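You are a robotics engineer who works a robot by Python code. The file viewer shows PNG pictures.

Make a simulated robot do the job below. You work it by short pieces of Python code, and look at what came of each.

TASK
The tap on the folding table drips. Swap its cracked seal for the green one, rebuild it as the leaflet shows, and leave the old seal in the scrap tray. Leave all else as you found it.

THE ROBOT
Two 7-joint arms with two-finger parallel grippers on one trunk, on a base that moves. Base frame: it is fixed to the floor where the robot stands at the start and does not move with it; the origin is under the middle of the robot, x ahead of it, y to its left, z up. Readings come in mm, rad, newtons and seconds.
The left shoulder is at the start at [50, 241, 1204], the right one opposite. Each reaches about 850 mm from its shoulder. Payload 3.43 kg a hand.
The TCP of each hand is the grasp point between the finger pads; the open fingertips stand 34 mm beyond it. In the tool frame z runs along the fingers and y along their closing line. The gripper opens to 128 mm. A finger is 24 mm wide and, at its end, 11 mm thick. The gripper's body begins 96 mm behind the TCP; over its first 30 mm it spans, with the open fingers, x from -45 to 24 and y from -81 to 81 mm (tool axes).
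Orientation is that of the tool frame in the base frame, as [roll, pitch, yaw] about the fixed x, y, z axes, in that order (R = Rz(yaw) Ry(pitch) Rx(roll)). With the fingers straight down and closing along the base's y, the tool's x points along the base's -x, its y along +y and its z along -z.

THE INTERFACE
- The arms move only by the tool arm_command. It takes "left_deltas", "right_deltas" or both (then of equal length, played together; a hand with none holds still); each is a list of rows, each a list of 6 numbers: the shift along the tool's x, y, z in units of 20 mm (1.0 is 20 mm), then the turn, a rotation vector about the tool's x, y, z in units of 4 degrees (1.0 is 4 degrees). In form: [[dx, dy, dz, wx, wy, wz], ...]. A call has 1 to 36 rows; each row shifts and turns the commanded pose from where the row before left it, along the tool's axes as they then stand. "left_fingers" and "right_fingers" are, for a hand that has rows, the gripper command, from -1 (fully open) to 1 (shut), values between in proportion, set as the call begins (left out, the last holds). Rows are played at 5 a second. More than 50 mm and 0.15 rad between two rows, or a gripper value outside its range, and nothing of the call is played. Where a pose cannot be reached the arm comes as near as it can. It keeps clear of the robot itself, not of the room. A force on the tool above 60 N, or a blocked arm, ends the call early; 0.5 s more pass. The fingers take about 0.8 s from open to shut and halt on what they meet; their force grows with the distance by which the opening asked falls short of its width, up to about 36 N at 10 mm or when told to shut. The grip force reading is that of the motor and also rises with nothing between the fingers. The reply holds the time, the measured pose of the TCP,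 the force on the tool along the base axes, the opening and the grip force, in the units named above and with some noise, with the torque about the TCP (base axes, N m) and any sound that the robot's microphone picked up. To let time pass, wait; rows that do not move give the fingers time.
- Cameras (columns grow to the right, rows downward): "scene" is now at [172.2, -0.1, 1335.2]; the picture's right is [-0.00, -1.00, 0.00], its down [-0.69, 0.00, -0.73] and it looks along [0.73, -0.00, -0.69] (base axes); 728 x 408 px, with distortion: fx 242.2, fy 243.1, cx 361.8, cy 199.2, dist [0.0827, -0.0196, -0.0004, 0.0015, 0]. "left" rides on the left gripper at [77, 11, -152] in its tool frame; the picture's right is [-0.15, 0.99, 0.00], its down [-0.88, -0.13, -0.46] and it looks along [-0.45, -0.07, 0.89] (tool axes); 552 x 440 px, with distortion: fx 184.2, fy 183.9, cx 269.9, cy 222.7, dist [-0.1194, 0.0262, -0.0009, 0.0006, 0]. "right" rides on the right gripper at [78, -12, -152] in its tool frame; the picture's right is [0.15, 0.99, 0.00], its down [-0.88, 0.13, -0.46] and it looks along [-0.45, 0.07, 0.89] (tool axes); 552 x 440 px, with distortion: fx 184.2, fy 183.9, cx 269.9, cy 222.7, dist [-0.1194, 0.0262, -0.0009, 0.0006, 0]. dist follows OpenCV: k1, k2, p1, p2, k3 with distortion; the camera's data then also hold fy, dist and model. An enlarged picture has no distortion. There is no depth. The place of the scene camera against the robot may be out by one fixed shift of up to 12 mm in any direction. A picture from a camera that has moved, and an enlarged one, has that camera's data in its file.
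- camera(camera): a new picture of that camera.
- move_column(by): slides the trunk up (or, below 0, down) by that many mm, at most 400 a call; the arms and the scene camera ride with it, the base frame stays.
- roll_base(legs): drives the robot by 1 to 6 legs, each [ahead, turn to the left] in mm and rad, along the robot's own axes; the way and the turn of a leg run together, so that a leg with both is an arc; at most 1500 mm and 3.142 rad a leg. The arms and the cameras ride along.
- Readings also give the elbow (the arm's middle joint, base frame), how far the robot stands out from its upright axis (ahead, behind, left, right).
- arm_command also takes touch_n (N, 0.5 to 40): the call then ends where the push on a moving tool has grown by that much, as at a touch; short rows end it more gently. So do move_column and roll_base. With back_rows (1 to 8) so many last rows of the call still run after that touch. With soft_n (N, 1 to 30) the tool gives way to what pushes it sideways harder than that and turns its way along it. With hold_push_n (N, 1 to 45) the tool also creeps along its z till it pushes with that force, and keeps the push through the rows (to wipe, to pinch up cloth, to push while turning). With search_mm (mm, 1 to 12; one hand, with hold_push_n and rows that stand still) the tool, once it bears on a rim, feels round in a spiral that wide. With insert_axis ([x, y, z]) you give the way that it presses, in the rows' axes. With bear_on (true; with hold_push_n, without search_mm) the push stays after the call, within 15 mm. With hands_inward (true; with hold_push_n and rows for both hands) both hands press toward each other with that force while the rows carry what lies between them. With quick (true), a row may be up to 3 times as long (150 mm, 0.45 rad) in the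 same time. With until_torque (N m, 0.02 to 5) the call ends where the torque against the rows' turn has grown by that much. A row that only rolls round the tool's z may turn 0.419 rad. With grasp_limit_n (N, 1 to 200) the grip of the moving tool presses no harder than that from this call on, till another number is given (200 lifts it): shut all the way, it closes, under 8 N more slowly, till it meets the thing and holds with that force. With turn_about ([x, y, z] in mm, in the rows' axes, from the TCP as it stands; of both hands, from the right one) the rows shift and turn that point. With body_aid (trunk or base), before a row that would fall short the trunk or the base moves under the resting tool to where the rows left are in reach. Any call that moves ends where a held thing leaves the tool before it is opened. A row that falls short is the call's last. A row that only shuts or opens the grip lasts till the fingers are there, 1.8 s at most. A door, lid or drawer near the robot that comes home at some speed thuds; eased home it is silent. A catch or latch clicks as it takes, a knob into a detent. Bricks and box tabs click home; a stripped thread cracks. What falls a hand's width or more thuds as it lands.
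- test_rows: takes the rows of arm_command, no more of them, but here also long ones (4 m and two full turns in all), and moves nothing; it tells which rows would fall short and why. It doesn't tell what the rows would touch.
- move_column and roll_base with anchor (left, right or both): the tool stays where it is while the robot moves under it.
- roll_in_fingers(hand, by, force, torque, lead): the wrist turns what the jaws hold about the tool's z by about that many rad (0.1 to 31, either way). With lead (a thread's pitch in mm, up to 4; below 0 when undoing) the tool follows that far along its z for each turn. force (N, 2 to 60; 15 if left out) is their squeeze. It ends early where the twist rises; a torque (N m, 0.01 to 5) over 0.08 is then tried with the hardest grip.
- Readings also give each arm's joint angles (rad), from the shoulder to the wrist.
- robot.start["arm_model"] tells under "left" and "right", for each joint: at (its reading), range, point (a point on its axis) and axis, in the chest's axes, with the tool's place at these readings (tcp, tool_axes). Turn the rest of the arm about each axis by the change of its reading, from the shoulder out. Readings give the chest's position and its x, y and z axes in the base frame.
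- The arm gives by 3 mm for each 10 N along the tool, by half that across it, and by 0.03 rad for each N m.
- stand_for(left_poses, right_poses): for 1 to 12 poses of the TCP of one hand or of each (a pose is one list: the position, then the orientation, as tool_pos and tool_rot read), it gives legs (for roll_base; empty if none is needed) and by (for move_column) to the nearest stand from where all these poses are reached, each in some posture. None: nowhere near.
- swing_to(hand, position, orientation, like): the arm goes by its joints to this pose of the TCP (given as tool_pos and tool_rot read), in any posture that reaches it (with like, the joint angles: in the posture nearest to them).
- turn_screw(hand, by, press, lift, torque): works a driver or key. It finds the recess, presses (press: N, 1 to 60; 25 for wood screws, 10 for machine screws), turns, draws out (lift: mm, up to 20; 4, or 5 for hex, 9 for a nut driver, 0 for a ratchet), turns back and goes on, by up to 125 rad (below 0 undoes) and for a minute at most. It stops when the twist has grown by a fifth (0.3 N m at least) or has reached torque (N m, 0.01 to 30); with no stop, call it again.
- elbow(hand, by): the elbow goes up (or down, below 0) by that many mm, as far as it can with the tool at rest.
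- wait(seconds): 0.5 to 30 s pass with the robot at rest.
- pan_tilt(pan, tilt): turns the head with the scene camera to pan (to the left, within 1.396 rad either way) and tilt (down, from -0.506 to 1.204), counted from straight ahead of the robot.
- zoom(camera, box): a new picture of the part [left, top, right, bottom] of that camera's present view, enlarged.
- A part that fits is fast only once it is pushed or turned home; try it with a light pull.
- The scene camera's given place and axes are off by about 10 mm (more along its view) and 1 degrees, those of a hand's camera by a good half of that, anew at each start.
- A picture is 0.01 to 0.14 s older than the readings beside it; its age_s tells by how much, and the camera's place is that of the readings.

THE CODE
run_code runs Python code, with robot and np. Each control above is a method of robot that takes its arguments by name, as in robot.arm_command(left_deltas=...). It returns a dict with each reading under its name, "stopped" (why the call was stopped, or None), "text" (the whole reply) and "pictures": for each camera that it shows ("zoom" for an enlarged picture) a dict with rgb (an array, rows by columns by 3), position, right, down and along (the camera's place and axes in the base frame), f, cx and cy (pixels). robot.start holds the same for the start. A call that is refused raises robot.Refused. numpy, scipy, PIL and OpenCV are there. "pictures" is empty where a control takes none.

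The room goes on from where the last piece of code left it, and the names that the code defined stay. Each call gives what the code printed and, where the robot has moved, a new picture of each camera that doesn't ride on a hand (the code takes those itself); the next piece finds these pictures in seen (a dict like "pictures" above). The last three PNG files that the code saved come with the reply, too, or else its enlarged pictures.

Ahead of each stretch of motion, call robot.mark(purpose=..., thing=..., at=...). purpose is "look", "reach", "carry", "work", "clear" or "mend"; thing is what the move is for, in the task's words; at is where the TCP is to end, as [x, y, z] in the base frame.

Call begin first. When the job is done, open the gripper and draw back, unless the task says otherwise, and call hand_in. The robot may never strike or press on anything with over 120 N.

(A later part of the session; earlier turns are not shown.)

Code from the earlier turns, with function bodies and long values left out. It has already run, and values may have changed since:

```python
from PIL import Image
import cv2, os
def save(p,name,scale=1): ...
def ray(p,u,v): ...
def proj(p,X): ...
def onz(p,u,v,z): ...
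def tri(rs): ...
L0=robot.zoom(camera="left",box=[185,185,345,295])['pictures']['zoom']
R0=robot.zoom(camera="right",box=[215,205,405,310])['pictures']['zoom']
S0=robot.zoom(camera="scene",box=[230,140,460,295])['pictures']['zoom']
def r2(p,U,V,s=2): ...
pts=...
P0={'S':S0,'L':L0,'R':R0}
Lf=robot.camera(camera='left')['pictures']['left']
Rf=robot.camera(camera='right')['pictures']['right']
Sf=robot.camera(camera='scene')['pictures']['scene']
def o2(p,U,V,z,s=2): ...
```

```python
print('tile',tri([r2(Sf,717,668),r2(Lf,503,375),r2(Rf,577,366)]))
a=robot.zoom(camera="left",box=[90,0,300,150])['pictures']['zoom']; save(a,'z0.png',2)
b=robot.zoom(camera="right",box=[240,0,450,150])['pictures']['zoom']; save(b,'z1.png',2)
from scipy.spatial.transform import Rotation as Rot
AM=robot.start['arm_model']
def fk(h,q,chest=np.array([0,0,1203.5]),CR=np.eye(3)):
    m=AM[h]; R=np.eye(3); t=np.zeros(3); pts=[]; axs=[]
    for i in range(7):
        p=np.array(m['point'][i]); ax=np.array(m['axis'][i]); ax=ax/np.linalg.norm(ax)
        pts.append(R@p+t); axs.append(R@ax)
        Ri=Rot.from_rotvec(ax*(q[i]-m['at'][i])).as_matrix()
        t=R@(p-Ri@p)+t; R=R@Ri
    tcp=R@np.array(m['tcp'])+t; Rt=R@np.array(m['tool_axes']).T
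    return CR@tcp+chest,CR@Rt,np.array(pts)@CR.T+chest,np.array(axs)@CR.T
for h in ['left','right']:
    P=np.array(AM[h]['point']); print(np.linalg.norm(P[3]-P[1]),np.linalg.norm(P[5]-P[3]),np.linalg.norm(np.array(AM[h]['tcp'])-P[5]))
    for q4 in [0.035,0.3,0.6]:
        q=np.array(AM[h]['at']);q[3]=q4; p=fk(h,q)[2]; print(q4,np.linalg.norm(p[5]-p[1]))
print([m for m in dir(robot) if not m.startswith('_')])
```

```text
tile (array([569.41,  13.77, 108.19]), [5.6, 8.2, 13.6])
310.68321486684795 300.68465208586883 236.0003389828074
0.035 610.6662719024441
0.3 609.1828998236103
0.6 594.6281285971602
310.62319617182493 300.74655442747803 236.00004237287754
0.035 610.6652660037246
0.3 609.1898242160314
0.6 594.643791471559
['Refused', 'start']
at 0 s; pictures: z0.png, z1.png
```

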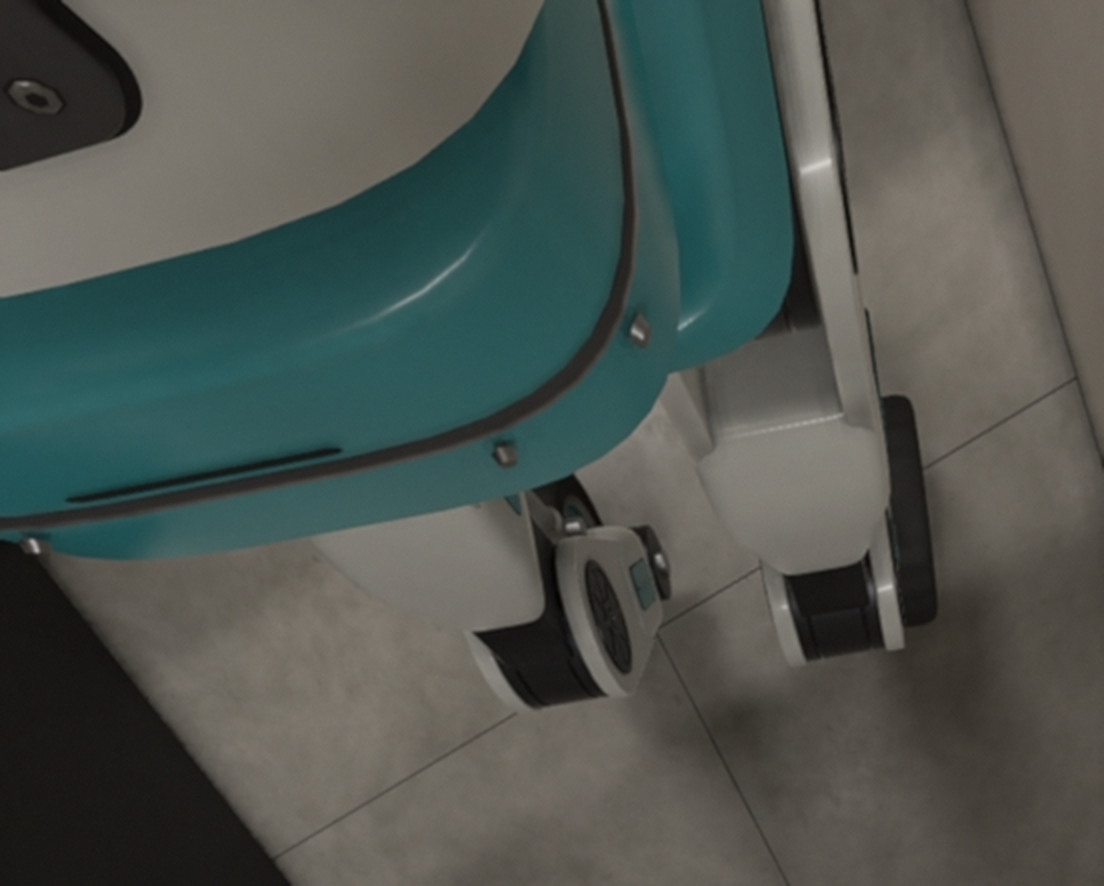

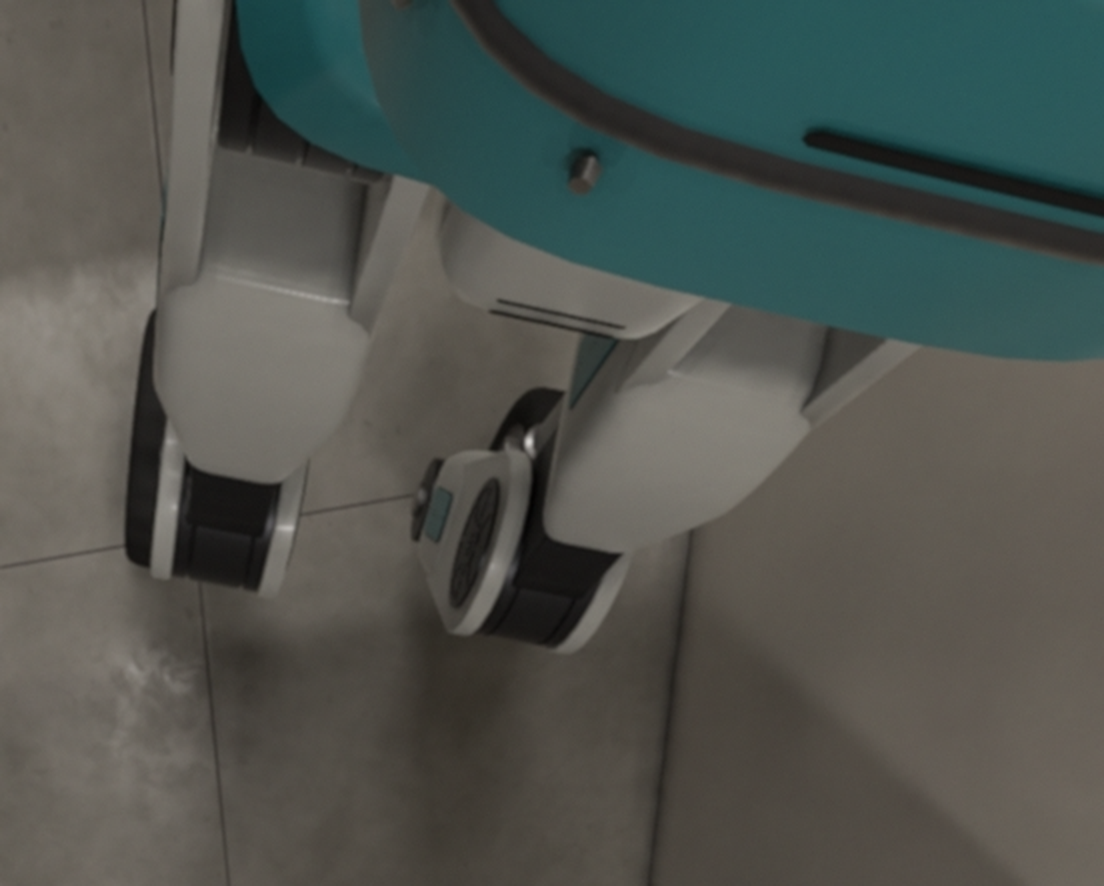

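```python
def Rm(rpy): return Rot.from_euler('xyz',rpy).as_matrix()
st=robot.start
for h,p in [('left',L0),('right',R0)]:
    R=Rm(st[h+'_tool_rot']); t=np.array(st[h+'_tool_pos'])
    X=np.array([[sx*12,sy*64,34] for sy in(-1,1) for sx in (1,-1)])@R.T+t
    print(h,(proj(p,X)+.5)*2-.5); print(' scene',(proj(S0,X)+.5)*2-.5, (proj(Sf,X)+.5)*2-.5)
th=np.radians(17.2); A=np.array([np.cos(th),np.sin(th),0]); B=np.array([-np.sin(th),np.cos(th),0])
def ab(X): X=np.array(X); return np.array([X@A,X@B,X[2]])
def xy(a,b,z): return A*a+B*b+np.array([0,0,z])
for z in (800,815):
    print(z,[ab(o2(Sf,u,v,z)) for u,v in [(152,676),(330,305),(1103,422),(880,235)]])
zz=robot.zoom(camera="scene",box=[440,120,620,370])['pictures']['zoom']; save(zz,'z1.png',2)
```

```text
left [[191.25 218.47]
 [231.83 345.78]
 [978.39 108.1 ]
 [978.58 246.59]]
 scene [[ 185.2   545.89]
 [ 228.29  446.24]
 [-514.51  547.06]
 [-423.31  447.29]] [[483.85 487.73]
 [501.07 449.38]
 [195.26 491.91]
 [234.59 451.71]]
right [[-19.05  64.24]
 [-18.79 177.26]
 [623.71 154.19]
 [591.04 258.07]]
 scene [[1831.82  567.52]
 [1769.42  477.  ]
 [1212.81  567.76]
 [1188.27  477.13]] [[1123.65  498.69]
 [1097.03  462.69]
 [ 874.85  495.39]
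 [ 865.16  460.78]]
800 [array([499.97, 419.5 , 800.  ]), array([1178.21,  425.98,  800.  ]), array([ 492.5 , -735.94,  800.  ]), array([1144.39, -751.98,  800.  ])]
815 [array([490.56, 406.31, 815.  ]), array([1149.8 ,  412.61,  815.  ]), array([ 483.31, -716.74,  815.  ]), array([1116.93, -732.33,  815.  ])]
at 0 s; pictures: z1.png
```

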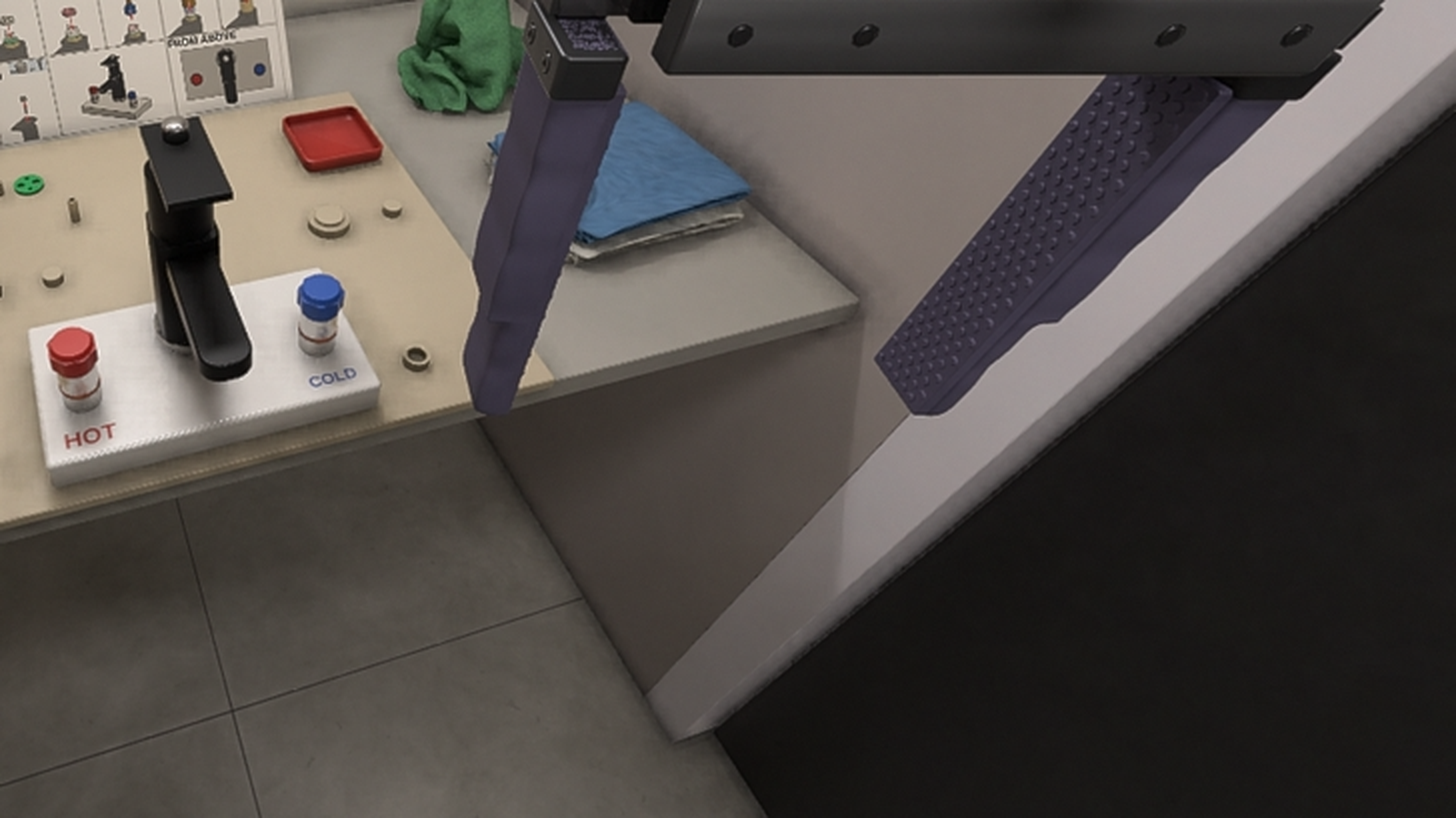

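```python
def Z(cam,box): return robot.zoom(camera=cam,box=[int(b) for b in box])['pictures']['zoom']
def mont(ps,name,s=2,cols=2):
    ims=[cv2.resize(p['rgb'] if isinstance(p,dict) else p,None,fx=s,fy=s,interpolation=cv2.INTER_CUBIC) for p in ps]
    h=max(i.shape[0] for i in ims); w=max(i.shape[1] for i in ims)
    rows=(len(ims)+cols-1)//cols; M=np.zeros((rows*h,cols*w,3),np.uint8)
    for k,i in enumerate(ims): M[k//cols*h:k//cols*h+i.shape[0],k%cols*w:k%cols*w+i.shape[1]]=i
    Image.fromarray(M).save(name)
def gam(p,g=0.6):
    a=p['rgb'] if isinstance(p,dict) else p
    return (255*(a/255.)**g).astype(np.uint8)
FL1=Z('left',[170,195,240,251]);FL2=Z('left',[300,180,370,236]);FR1=Z('right',[165,170,235,226]);FR2=Z('right',[305,190,375,246])
mont([gam(p) for p in (FL1,FL2,FR1,FR2)],'z0.png',1)
FS1=Z('scene',[60,205,140,250]);FS2=Z('scene',[210,205,290,250]);FS3=Z('scene',[400,208,480,253]);FS4=Z('scene',[535,208,615,253])
mont([gam(p) for p in (FS1,FS2,FS3,FS4)],'z1.png',1)
print(FL1['rgb'].shape,FS1['rgb'].shape)
```

```text
(443, 552, 3) (409, 728, 3)
at 0 s; pictures: z0.png, z1.png
```

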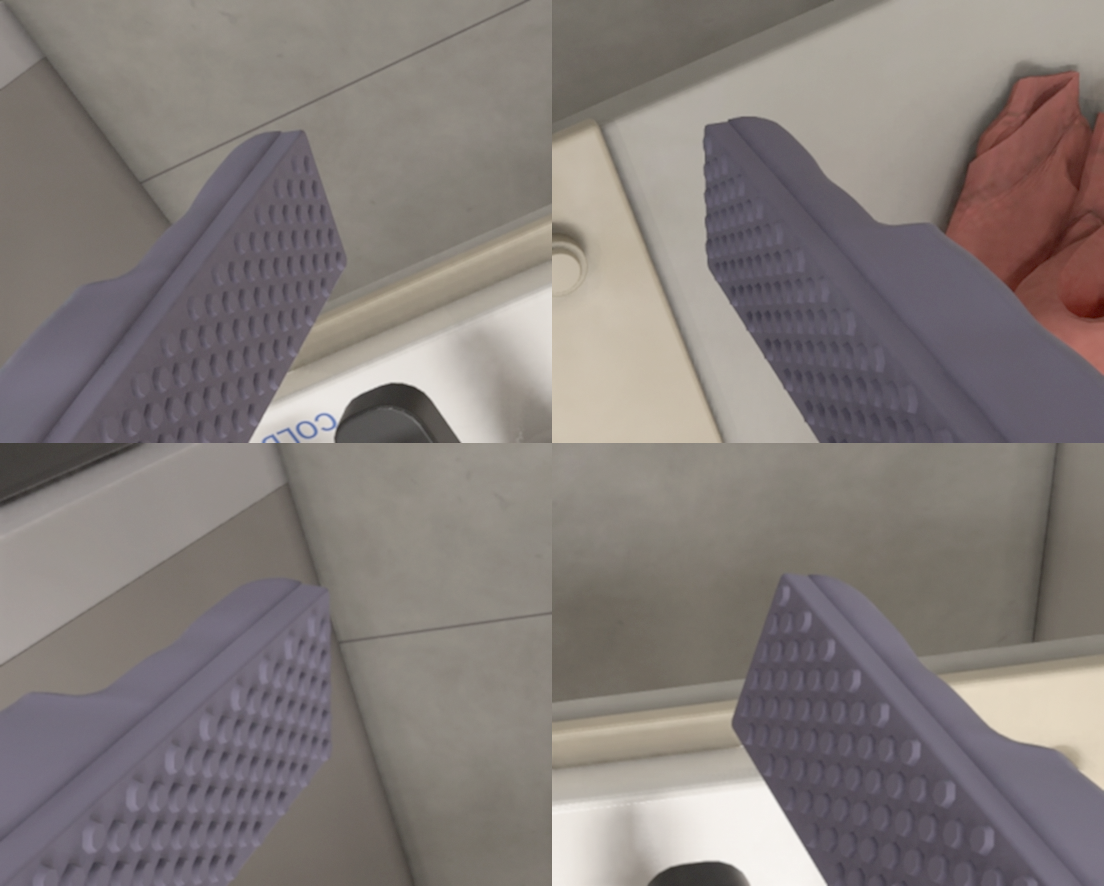

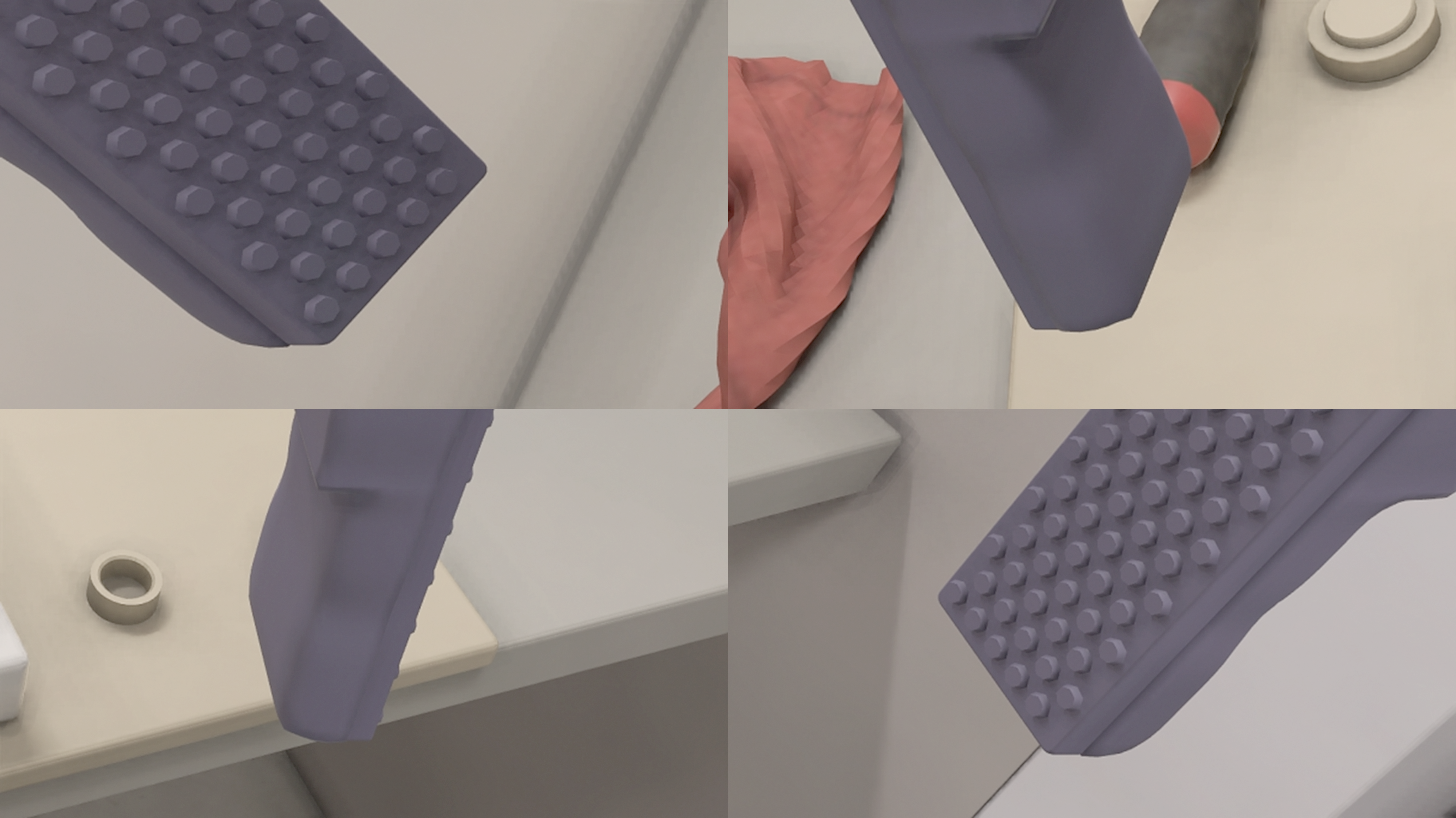

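```python
from scipy.optimize import least_squares
r_=robot.camera(camera='left'); print(r_.keys(), r_['text'])
def camR(p):
    M=np.array([p['right'],p['down'],p['along']]).T
    U,_,Vt=np.linalg.svd(M); return U@Vt
for h,p in [('left',L0),('right',R0),('left',FL1),('right',FR1)]:
    R=Rm(st[h+'_tool_rot']); t=np.array(st[h+'_tool_pos'])
    with np.printoptions(precision=4): print(h,R.T@(p['position']-t),(R.T@camR(p)).T.ravel())
CAL={c:np.zeros(6) for c in('scene','left','right')}
def fix(p,cam,cal=None):
    c=(cal or CAL)[cam]; R=camR(p); q=dict(p)
    q['position']=np.array(p['position'])+R@c[:3]; R2=R@Rot.from_rotvec(c[3:]).as_matrix()
    q['right'],q['down'],q['along']=R2.T; return q
OBS=[]  # (cam,pic,name,u,v,sigma_px)
def add(cam,p,name,U,V,s=1,sig=1.5): OBS.append((cam,p,name,(U+.5)/s-.5,(V+.5)/s-.5,sig))
nm={'S':'scene','L':'left','R':'right'}
for k,v in pts.items():
    for c,uv in v.items(): add(nm[c],P0[c],k,*uv,s=2,sig=1.2)
add('scene',Sf,'tile',717,668,2,.7);add('left',Lf,'tile',503,375,2,.7);add('right',Rf,'tile',577,366,2,.7)
add('left',L0,'tile',468,81,2);add('right',R0,'tile',406,18,2);add('scene',zz,'tile',232,710,2)
add('scene',zz,'tileR',584,598,2);add('right',FR1,'tileR',339,642-443);add('left',FL1,'tileR',143,183)
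add('scene',FS4,'tabFR',902-728,439-409,1,3);add('left',Lf,'tabFR',231,557,2,1)
add('scene',FS3,'boardFR',498,645-409,1,3);add('left',FL2,'boardFL',598-552,117,1,3)
# fingertip corners: (cam,pic,hand,toolpose,sx,sy,half opening,u,v,sig)
FOB=[]
def addf(cam,p,h,rd,sx,sy,u,v,sig=2,w=None):
    FOB.append((cam,p,np.array(rd[h+'_tool_pos']),Rm(rd[h+'_tool_rot']),sx,sy,(w or rd[h+'_gripper_width'])/2,u,v,sig))
addf('left',FL1,'left',st,1,-1,303,128);addf('left',FL1,'left',st,-1,-1,348,263)
addf('left',FL2,'left',st,1,1,704-552,124);addf('left',FL2,'left',st,-1,1,708-552,266)
addf('right',FR1,'right',st,1,-1,330,589-443);addf('right',FR1,'right',st,-1,-1,330,758-443)
addf('right',FR2,'right',st,1,1,783-552,573-443);addf('right',FR2,'right',st,-1,1,731-552,725-443)
addf('scene',FS1,'left',st,1,1,329,347,6);addf('scene',FS1,'left',st,-1,1,490,169,6)
addf('scene',FS2,'left',st,1,-1,1031-728,329,6);addf('scene',FS3,'right',st,1,1,374,740-409,6)
addf('scene',FS4,'right',st,1,-1,1047-728,755-409,6);addf('scene',FS4,'right',st,-1,-1,936-728,596-409,6)
PTS={}; FG=np.array([12.,0.5,34.])
ZFIX={'tile':0,'tileR':0}
SAMEZ=[['boardFL','boardFR'],['baseBL','baseBR'],['red','blue'],['ringL','ringR'],['postL','postR'],['levFL','levFR']]
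def BA(verbose=True):
    global FG
    names=sorted({o[2] for o in OBS if sum(1 for q in OBS if q[2]==o[2])>1})
    for n in names:
        if n not in PTS: PTS[n]=tri([ray(fix(o[1],o[0]),o[3],o[4]) for o in OBS if o[2]==n])[0]
    cams=['scene','left','right']
    x0=np.concatenate([CAL[c] for c in cams]+[FG]+[PTS[n] for n in names])
    def un(x): return {c:x[6*i:6*i+6] for i,c in enumerate(cams)},x[18:21],{n:x[21+3*i:24+3*i] for i,n in enumerate(names)}
    def res(x,det=False):
        cal,fg,P=un(x); r=[]; D=[]; cache={}
        def F(p,c):
            if id(p) not in cache: cache[id(p)]=fix(p,c,cal)
            return cache[id(p)]
        for c,p,n,u,v,s in OBS:
            if n in P: e=(proj(F(p,c),P[n])-[u,v]); r+=list(e/s); D.append((c,n,e,s))
        for c,p,t,R,sx,sy,hw,u,v,s in FOB:
            e=proj(F(p,c),t+R@[sx*fg[0],sy*(hw+fg[1]),fg[2]])-[u,v]; r+=list(e/s); D.append((c,'fing',e,s))
        for c in cams:
            k=1 if c=='scene' else .6
            r+=list(cal[c][:3]/(8*k))+list(cal[c][3:]/(0.013*k))
        r+=list((fg-[12,.5,34])/[1,1,.7])
        for n,z in ZFIX.items():
            if n in P: r.append((P[n][2]-z)/1.)
        for g in SAMEZ:
            if all(n in P for n in g): r+=[(P[n][2]-P[g[0]][2])/.5 for n in g[1:]]
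        return D if det else np.array(r)
    s=least_squares(res,x0,loss='soft_l1',x_scale='jac')
    cal,FG,P=un(s.x); CAL.update(cal); PTS.update(P)
    if verbose:
        sd=np.sqrt(np.diag(np.linalg.inv(s.jac.T@s.jac)))
        for i,c in enumerate(cams): print(c,cal[c][:3],np.degrees(cal[c][3:]),'sd',sd[6*i:6*i+3],np.degrees(sd[6*i+3:6*i+6]))
        print('finger',FG,'cost',s.cost)
        for i,n in enumerate(names): print(n,P[n],'ab',ab(P[n])[:2],'sd',sd[21+3*i:24+3*i])
        print([(c,n,e.round(1)) for c,n,e,sg in res(s.x,True) if np.abs(e).max()>2*sg])
BA()
```

```text
dict_keys(['stopped', 'text', 'taken', 'pictures']) taken
left [  77.7968   11.456  -151.7515] [-0.1457  0.9893 -0.001  -0.8806 -0.1302 -0.4556 -0.4508 -0.0655  0.8902]
right [  77.9547   -9.9126 -151.394 ] [ 0.1458  0.9893  0.0004 -0.8815  0.1301 -0.4538 -0.449   0.0659  0.8911]
left [  77.7968   11.456  -151.7515] [-0.1457  0.9893 -0.001  -0.8806 -0.1302 -0.4556 -0.4508 -0.0655  0.8902]
right [  77.9547   -9.9126 -151.394 ] [ 0.1458  0.9893  0.0004 -0.8815  0.1301 -0.4538 -0.449   0.0659  0.8911]
scene [-2.37  0.06  4.81] [-0.68 -0.14  0.09] sd [1.18 1.64 0.72] [0.35 0.16 0.08]
left [  4.16  -1.4  -10.82] [0.25 0.55 0.4 ] sd [0.62 1.28 1.28] [0.33 0.15 0.12]
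right [-2.35 -0.18 16.5 ] [-0.43  0.18 -0.11] sd [0.6  1.17 1.14] [0.35 0.16 0.1 ]
finger [11.8   0.73 33.97] cost 15.474248918628502
baseBL [626.39 182.57 819.8 ] ab [652.37 -10.82] sd [3.1  1.37 3.42]
baseBR [699.64 -62.45 819.81] ab [ 649.88 -266.55] sd [3.53 1.37 3.4 ]
blue [610.69 -54.76 883.5 ] ab [ 567.19 -232.89] sd [2.63 1.11 2.65]
boardFL [437.25 287.36 788.41] ab [502.67 145.21] sd [2.47 1.32 2.7 ]
boardFR [ 596.99 -252.89  788.41] ab [ 495.51 -418.11] sd [3.42 1.89 2.73]
levFL [ 559.65   49.58 1010.19] ab [ 549.28 -118.13] sd [2.31 1.06 2.49]
levFR [ 570.01   10.78 1010.16] ab [ 547.7  -158.26] sd [2.4  0.94 2.5 ]
postL [712.52 181.06 799.68] ab [734.19 -37.74] sd [3.7  1.59 3.84]
postR [ 809.11 -144.44  799.67] ab [ 730.21 -377.24] sd [4.86 1.78 3.87]
red [557.73 126.93 883.52] ab [570.32 -43.67] sd [2.49 1.04 2.67]
ringL [513.39 201.   800.19] ab [549.87  40.19] sd [3.18 1.44 4.31]
ringR [ 613.83 -139.72  800.17] ab [ 545.06 -314.99] sd [4.11 1.57 4.32]
stepFL [494.49 264.4  804.82] ab [550.56 106.35] sd [2.61 1.48 3.  ]
stepL [690.47 245.23 808.08] ab [732.11  30.09] sd [5.58 2.04 6.06]
stepR [791.66 -79.04 802.29] ab [ 732.88 -309.61] sd [8.56 1.6  7.74]
tabFR [ 705.11 -576.61  766.14] ab [ 503.07 -759.33] sd [13.8  15.2  14.64]
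tile [595.01  24.15   0.04] ab [ 575.54 -152.88] sd [7.41 3.17 1.  ]
tileR [ 766.47 -549.59   -0.02] ab [ 569.68 -751.66] sd [7.9  3.73 1.  ]
tip [822.74 297.16 801.83] ab [873.82  40.58] sd [8.07 4.77 7.09]
[]
at 0 s; pictures: none, as the robot has not moved
```

```python
KEYS=['clock','left_tool_pos','left_tool_rot','left_contact_force','left_gripper_width','left_gripper_force','left_elbow','right_tool_pos','right_tool_rot','right_contact_force','right_gripper_width','right_elbow','robot x, y, heading','chest position']
robot.mark(purpose="reach",thing="the tap",at=[630,147,1176])
r=robot.roll_base(legs=[[163,-0.42],[163,0.51]])
print(r['text']); RD=r
```

```text
clock: 3.4
left_tool_pos: [625.0, 153.1, 1173.7]
left_tool_rot: [-3.141, -0.002, -3.037]
left_contact_force: [0.0, 0.1, 0.6]
left_ft_torque: [0.0, 0.04, 0.04]
left_gripper_width: 128.0
left_gripper_force: 0.0
left_joint angles: [2.159, 0.822, -1.51, 2.049, 2.169, -1.805, 1.314]
left_elbow: [506.6, 417.3, 1328.8]
right_tool_pos: [675.4, -167.7, 1146.4]
right_tool_rot: [3.141, 0.0, -3.037]
right_contact_force: [0.3, -0.4, 0.7]
right_ft_torque: [0.0, 0.01, 0.01]
right_gripper_width: 128.0
right_gripper_force: 0.0
right_joint angles: [1.712, 0.644, -1.098, 2.03, -1.194, 2.005, -1.644]
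right_elbow: [666.2, -437.2, 1250.0]
trunk travel left (down, up): [-375.0, 26.0]
robot x, y, heading: [321.0, -59.6, 0.105]
stands out: [388.0, 280.0, 515.0, 481.0]
chest position: [318.8, -59.2, 1202.8]
chest axes: [[0.9946, 0.1036, -0.0003], [-0.1036, 0.9946, -0.0002], [0.0003, 0.0003, 1.0]]
head pan, tilt: [-0.002, 0.757]
at 3 s; pictures: scene
```

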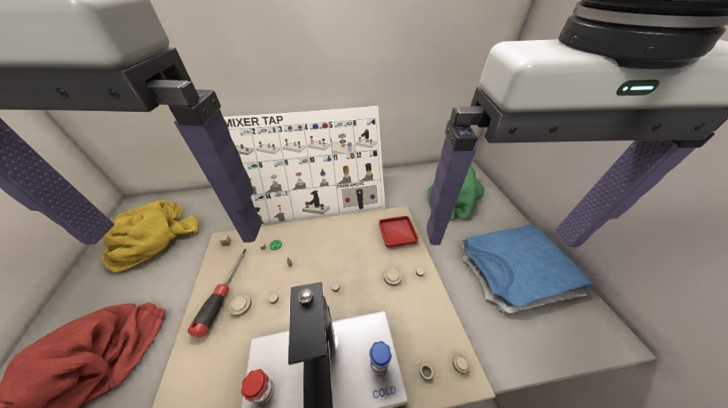

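```python
S1=Z('scene',[180,225,345,335]); save(S1,'z0.png',2)
S2=Z('scene',[330,205,500,408]); save(S2,'z1.png',2)
S3=Z('scene',[232,275,410,408]); save(S3,'z2.png',2)
```

```text
at 3 s; pictures: z0.png, z1.png, z2.png
```

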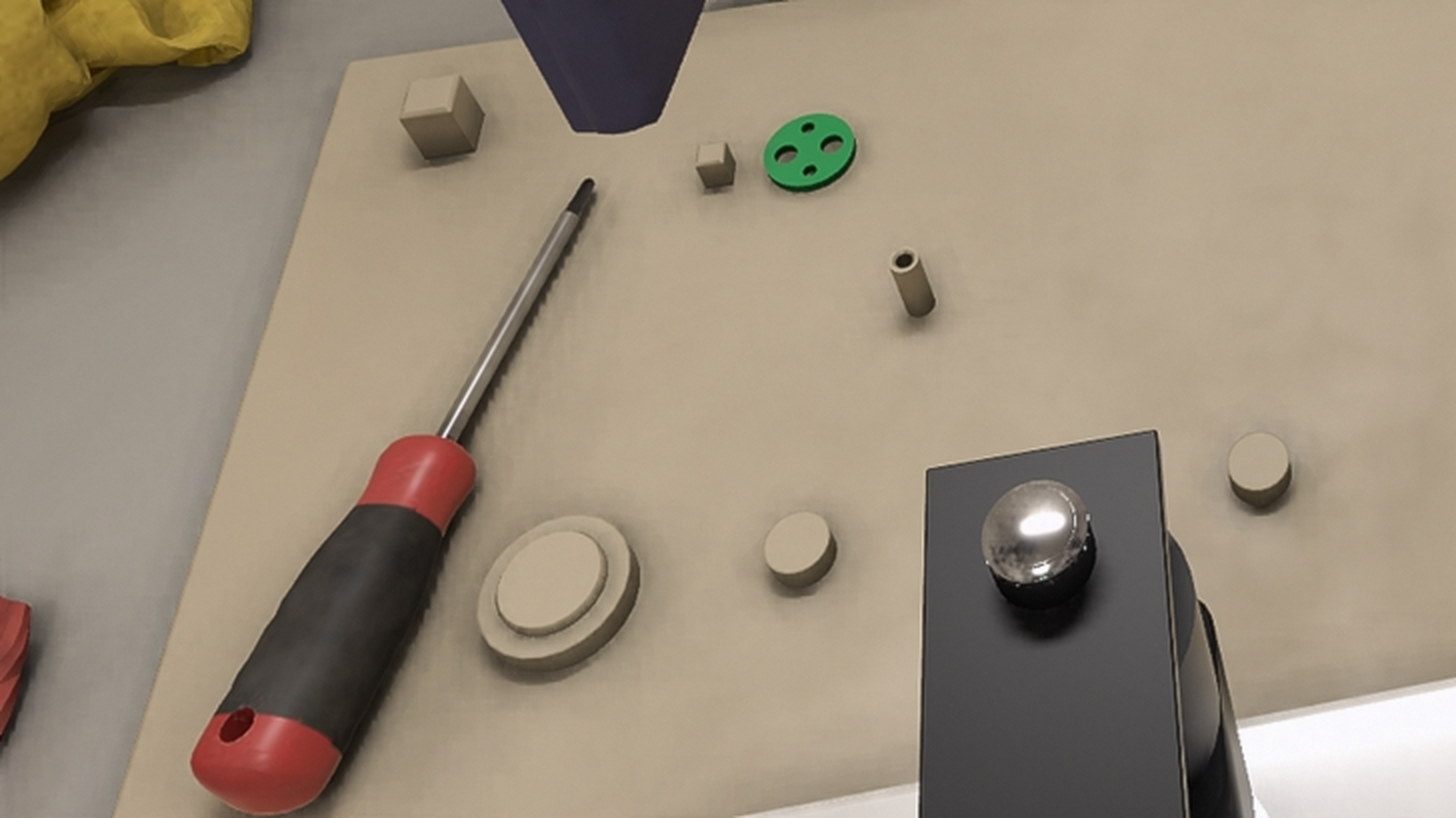

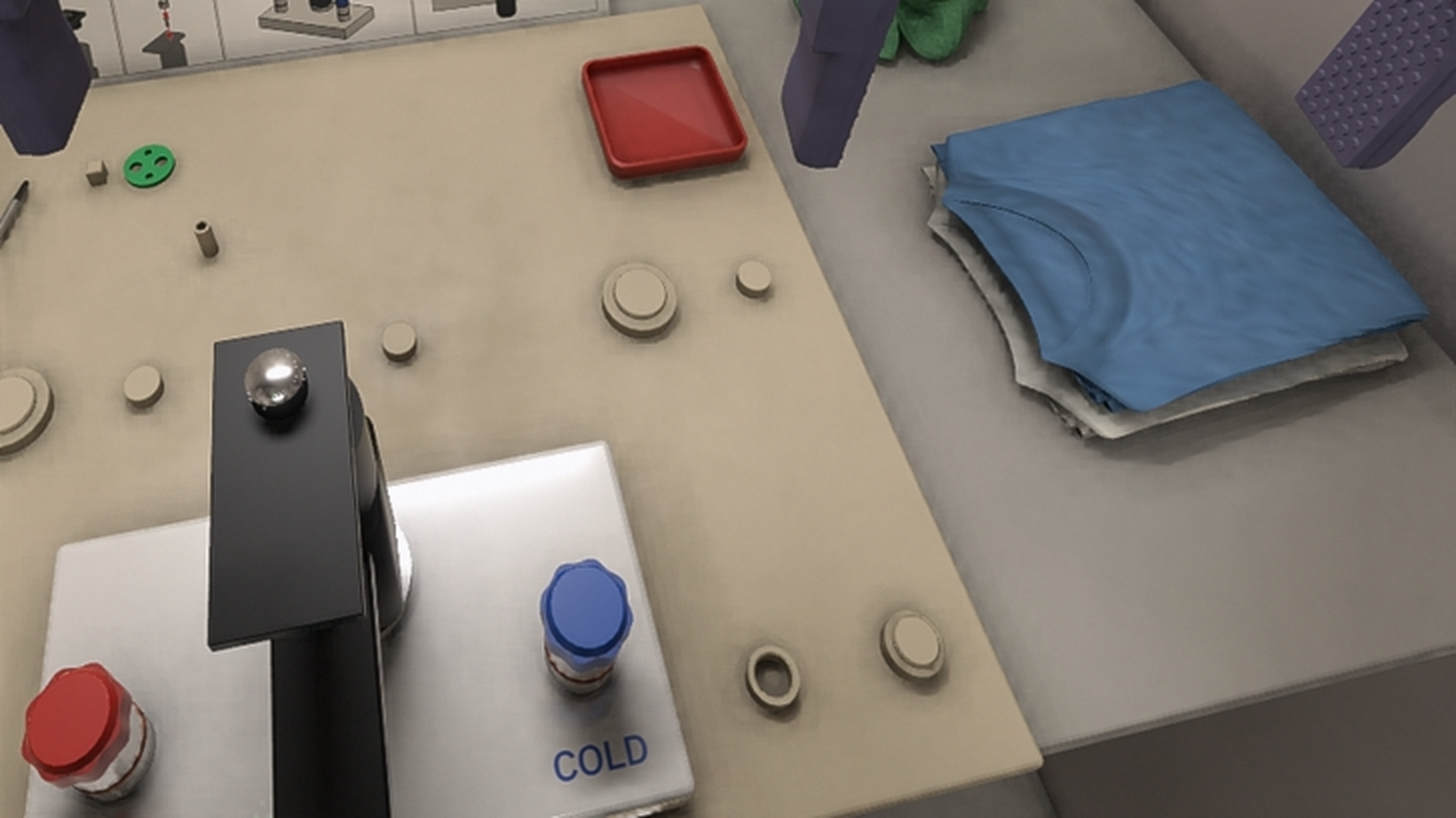

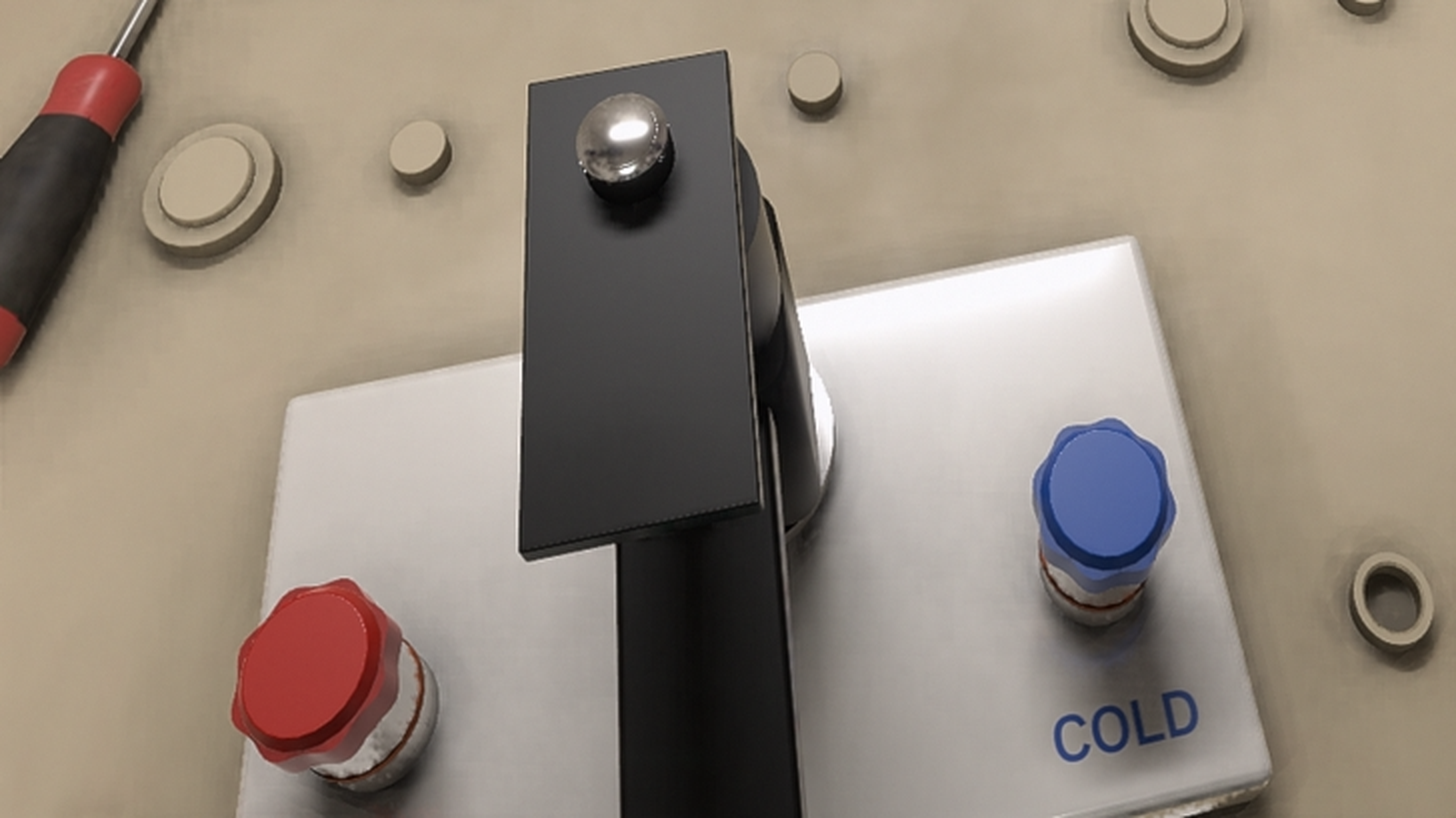

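```python
L1=Z('left',[160,110,330,246]); save(L1,'z0.png',2)
R1=Z('right',[215,105,415,265]); save(R1,'z1.png',2)
L1b=Z('left',[230,170,345,275]); save(L1b,'z2.png',2)
```

```text
at 3 s; pictures: z0.png, z1.png, z2.png
```

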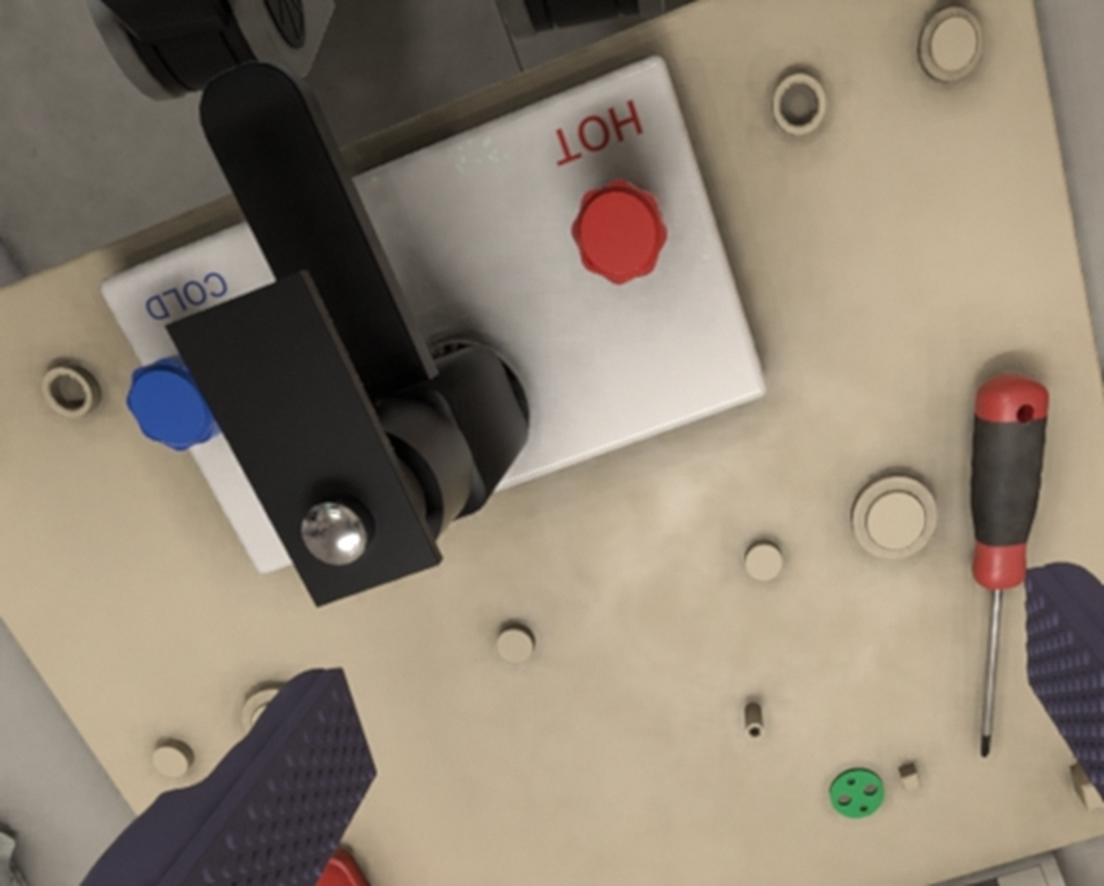

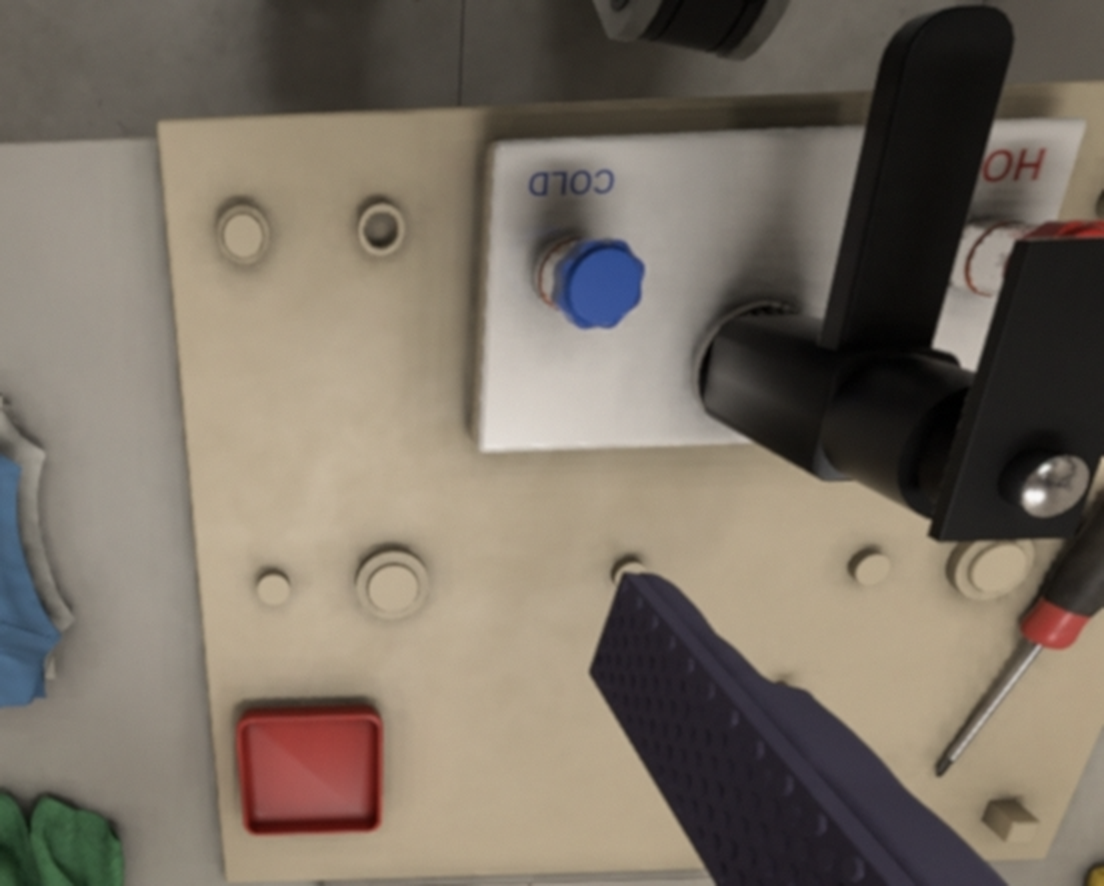

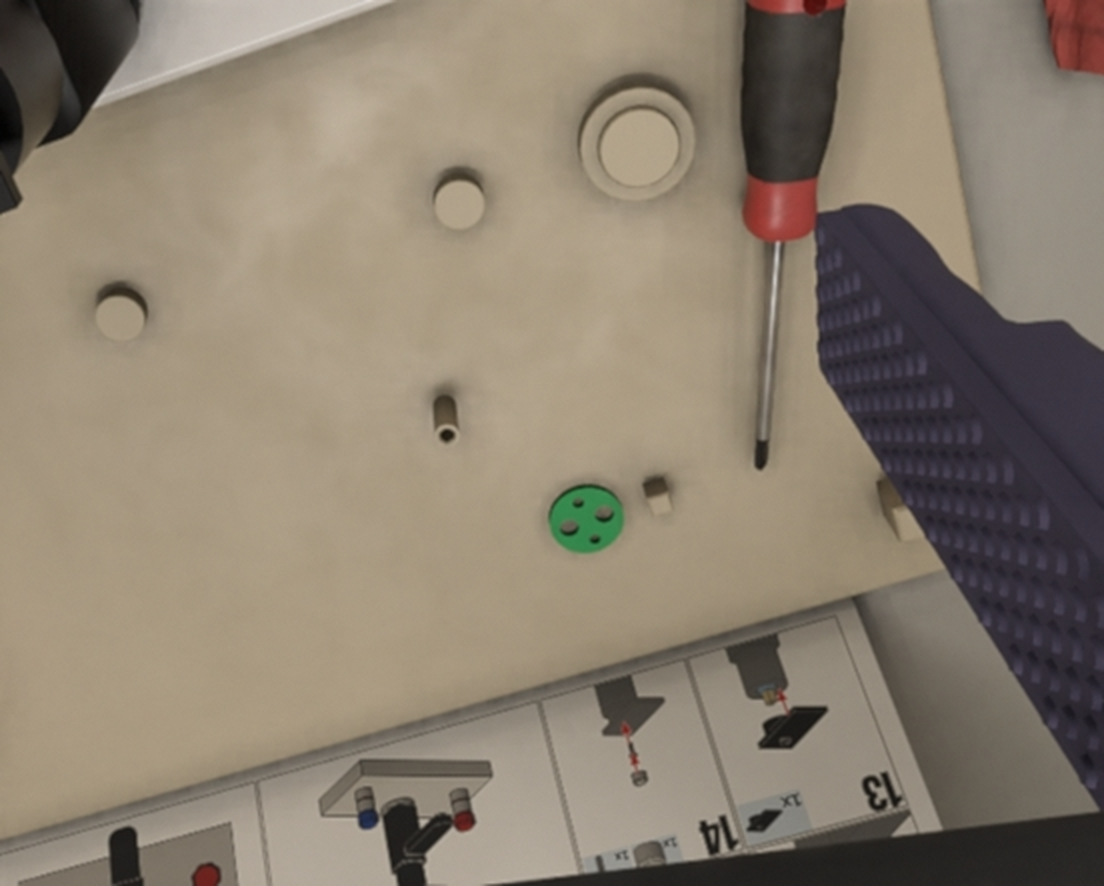

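```python
def addm(cam,p,d,s=2,sig=1.2):
    for k,uv in d.items(): add(cam,p,k,*uv,s=s,sig=sig)
addm('scene',S0,dict(levBL=(650,98),levBR=(742,84),tube=(543,214),seal=(474,188),sq=(425,189),blk=(269,170),boardBR=(979,44)))
addm('scene',S1,dict(blk=(430,95),sq=(712,154),seal=(810,150),tube=(904,261),tip=(590,180),stepL=(550,581),postL=(798,544),postM=(1259,463),levBL=(926,469),levBR=(1157,431),boardBL=(349,62)),sig=1.5)
addm('scene',S2,dict(stepR=(640,292),postR=(754,275),postM=(399,339),postL=(142,383),blue=(586,607),red=(71,724),ringR=(772,677),stepFR=(915,644),boardFR=(1043,763),boardBR=(700,5),baseBR=(605,441),baseBL=(58,546),levBL=(214,342),levBR=(343,321),levFL=(208,644),levFR=(361,612),tube=(202,225),seal=(149,164),sq=(95,168)))
addm('left',L1,dict(red=(619,234),ringL=(800,103),stepFL=(954,43),ringR=(68,390),stepL=(896,521),postL=(764,562),postM=(515,645),postR=(171,760),tube=(755,732),seal=(857,794),sq=(911,783),tip=(985,756),levFL=(302,271),levFR=(167,326),levBL=(439,562),levBR=(317,606),baseBL=(765,394),baseBR=(260,574)))
addm('left',L1b,dict(stepL=(639,147),postL=(459,204),postM=(120,318),tube=(447,435),seal=(587,520),sq=(660,505),tip=(761,469)))
addm('right',R1,dict(blue=(604,285),ringR=(382,229),stepFR=(243,236),boardFR=(159,122),stepR=(393,589),postR=(273,588),postL=(873,569),stepL=(999,568),tip=(938,775),levBR=(940,540),levFR=(1028,239),baseBR=(480,452),boardBR=(226,881),boardBL=(1045,858),blk=(1022,829)))
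addm('right',R0,dict(stepFR=(140,384),postM=(507,569)))
SAMEZ[:]=[['boardFL','boardFR','boardBL','boardBR'],['baseBL','baseBR'],['red','blue'],['ringL','ringR'],['stepFL','stepFR'],['levFL','levFR','levBL','levBR']]
BA()
```

```text
scene [-1.04  0.58  4.57] [-0.44 -0.28  0.04] sd [0.76 0.8  0.78] [0.1  0.1  0.08]
left [  3.81  -1.13 -13.72] [0.31 0.66 0.37] sd [0.5  0.58 1.24] [0.11 0.1  0.08]
right [-2.36 -0.15 14.38] [-0.46  0.18 -0.11] sd [0.44 0.52 1.12] [0.11 0.11 0.07]
finger [11.94  1.46 33.93] cost 53.914083603774586
baseBL [627.9  183.78 819.94] ab [654.16 -10.12] sd [1.04 0.96 1.85]
baseBR [701.67 -62.45 819.91] ab [ 651.82 -267.15] sd [1.18 0.87 1.82]
blk [847.27 360.61 816.73] ab [916.01  93.94] sd [2.12 2.42 2.95]
blue [611.33 -54.45 884.55] ab [ 567.89 -232.79] sd [0.81 0.69 1.58]
boardBL [878.06 420.9  789.38] ab [963.26 142.42] sd [1.88 2.34 1.83]
boardBR [1040.39 -121.75  789.33] ab [ 957.86 -423.95] sd [2.64 1.42 1.83]
boardFL [437.29 288.3  789.35] ab [502.99 146.1 ] sd [1.14 1.2  1.77]
boardFR [ 598.93 -253.12  789.33] ab [ 497.3  -418.91] sd [1.   1.04 1.75]
levBL [ 641.17   75.24 1012.48] ab [ 634.75 -117.72] sd [0.65 0.54 1.17]
levBR [ 652.9    35.34 1012.46] ab [ 634.15 -159.31] sd [0.65 0.5  1.16]
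levFL [ 558.54   50.25 1012.35] ab [ 548.42 -117.16] sd [0.63 0.63 1.12]
levFR [ 570.04   10.9  1012.19] ab [ 547.77 -158.15] sd [0.61 0.48 1.12]
postL [713.26 181.98 800.89] ab [735.17 -37.07] sd [0.99 0.86 1.96]
postM [752.53  51.32 799.49] ab [ 734.06 -173.5 ] sd [1.39 0.82 2.69]
postR [ 811.58 -144.58  799.93] ab [ 732.53 -378.1 ] sd [1.66 1.1  2.62]
red [556.73 127.63 884.6 ] ab [569.57 -42.71] sd [1.1  0.75 1.59]
ringL [513.7  201.69 800.83] ab [550.37  40.76] sd [1.1  0.98 1.92]
ringR [ 615.65 -139.82  800.8 ] ab [ 546.77 -315.62] sd [0.98 0.93 1.9 ]
seal [852.66 231.25 796.58] ab [882.91 -31.23] sd [1.98 1.2  3.1 ]
sq [841.91 259.91 804.86] ab [881.12  -0.68] sd [1.91 1.25 2.95]
stepFL [495.12 265.7  803.59] ab [551.55 107.41] sd [1.05 1.02 2.12]
stepFR [ 634.14 -203.02  803.46] ab [ 545.74 -381.46] sd [1.31 1.19 2.16]
stepL [693.58 246.99 806.13] ab [735.6   30.85] sd [1.   0.96 2.09]
stepR [793.17 -78.85 803.25] ab [ 734.38 -309.87] sd [2.16 0.98 3.14]
tabFR [ 704.23 -571.86  771.7 ] ab [ 503.63 -754.53] sd [13.6  14.93 14.5 ]
tile [596.78  25.18   0.05] ab [ 577.54 -152.42] sd [2.96 2.67 1.  ]
tileR [ 766.83 -549.15   -0.1 ] ab [ 570.15 -751.35] sd [2.77 3.06 1.01]
tip [831.15 301.67 798.27] ab [883.19  42.4 ] sd [1.44 1.24 2.33]
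tube [799.57 174.26 818.55] ab [815.34 -69.98] sd [1.57 0.92 2.64]
[('scene', 'red', array([-1.1,  2.8])), ('left', 'boardFL', array([-0.5,  7.8])), ('scene', 'red', array([ 0.5, -2.9])), ('scene', 'fing', array([-12.8,   9.2]))]
at 3 s; pictures: none, as the robot has not moved
```

```python
th=np.radians(16.6); A=np.array([np.cos(th),np.sin(th),0]); B=np.array([-np.sin(th),np.cos(th),0])
FULL={}
def full(cam): FULL[cam]=robot.camera(camera=cam)['pictures'][cam]; return FULL[cam]
def ZA(cam,X,half_mm,pic=None):
    "zoom round the world point X"
    p=fix(pic or full(cam),cam); X=np.array(X,float); uv=proj(p,X)
    H,W=p['rgb'].shape[:2]
    s=max(np.abs(proj(p,X+p['down']*half_mm)-uv).max(),6)
    w=s*W/H
    box=[max(0,uv[0]-w),max(0,uv[1]-s),min(W,uv[0]+w),min(H,uv[1]+s)]
    return Z(cam,np.round(box))
capg=xy(613.5,-131.5,1018); print(ab(PTS['levBL']),ab(PTS['levBR']),ab(PTS['levFL']),ab(PTS['levFR']))
Cs=ZA('scene',capg,28);Cl=ZA('left',capg,28);Cr=ZA('right',capg,28)
mont([gam(Cl),gam(Cr),gam(Cs)],'z0.png',1)
Ds=ZA('scene',[735,295,805],90); save(Ds,'z1.png',2)
Dl=ZA('left',[735,295,805],105); save(Dl,'z2.png',2)
```

```text
[ 635.95 -111.07 1012.48] [ 635.79 -152.66 1012.46] [ 549.62 -111.41 1012.35] [ 549.39 -152.41 1012.19]
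at 3 s; pictures: z0.png, z1.png, z2.png
```

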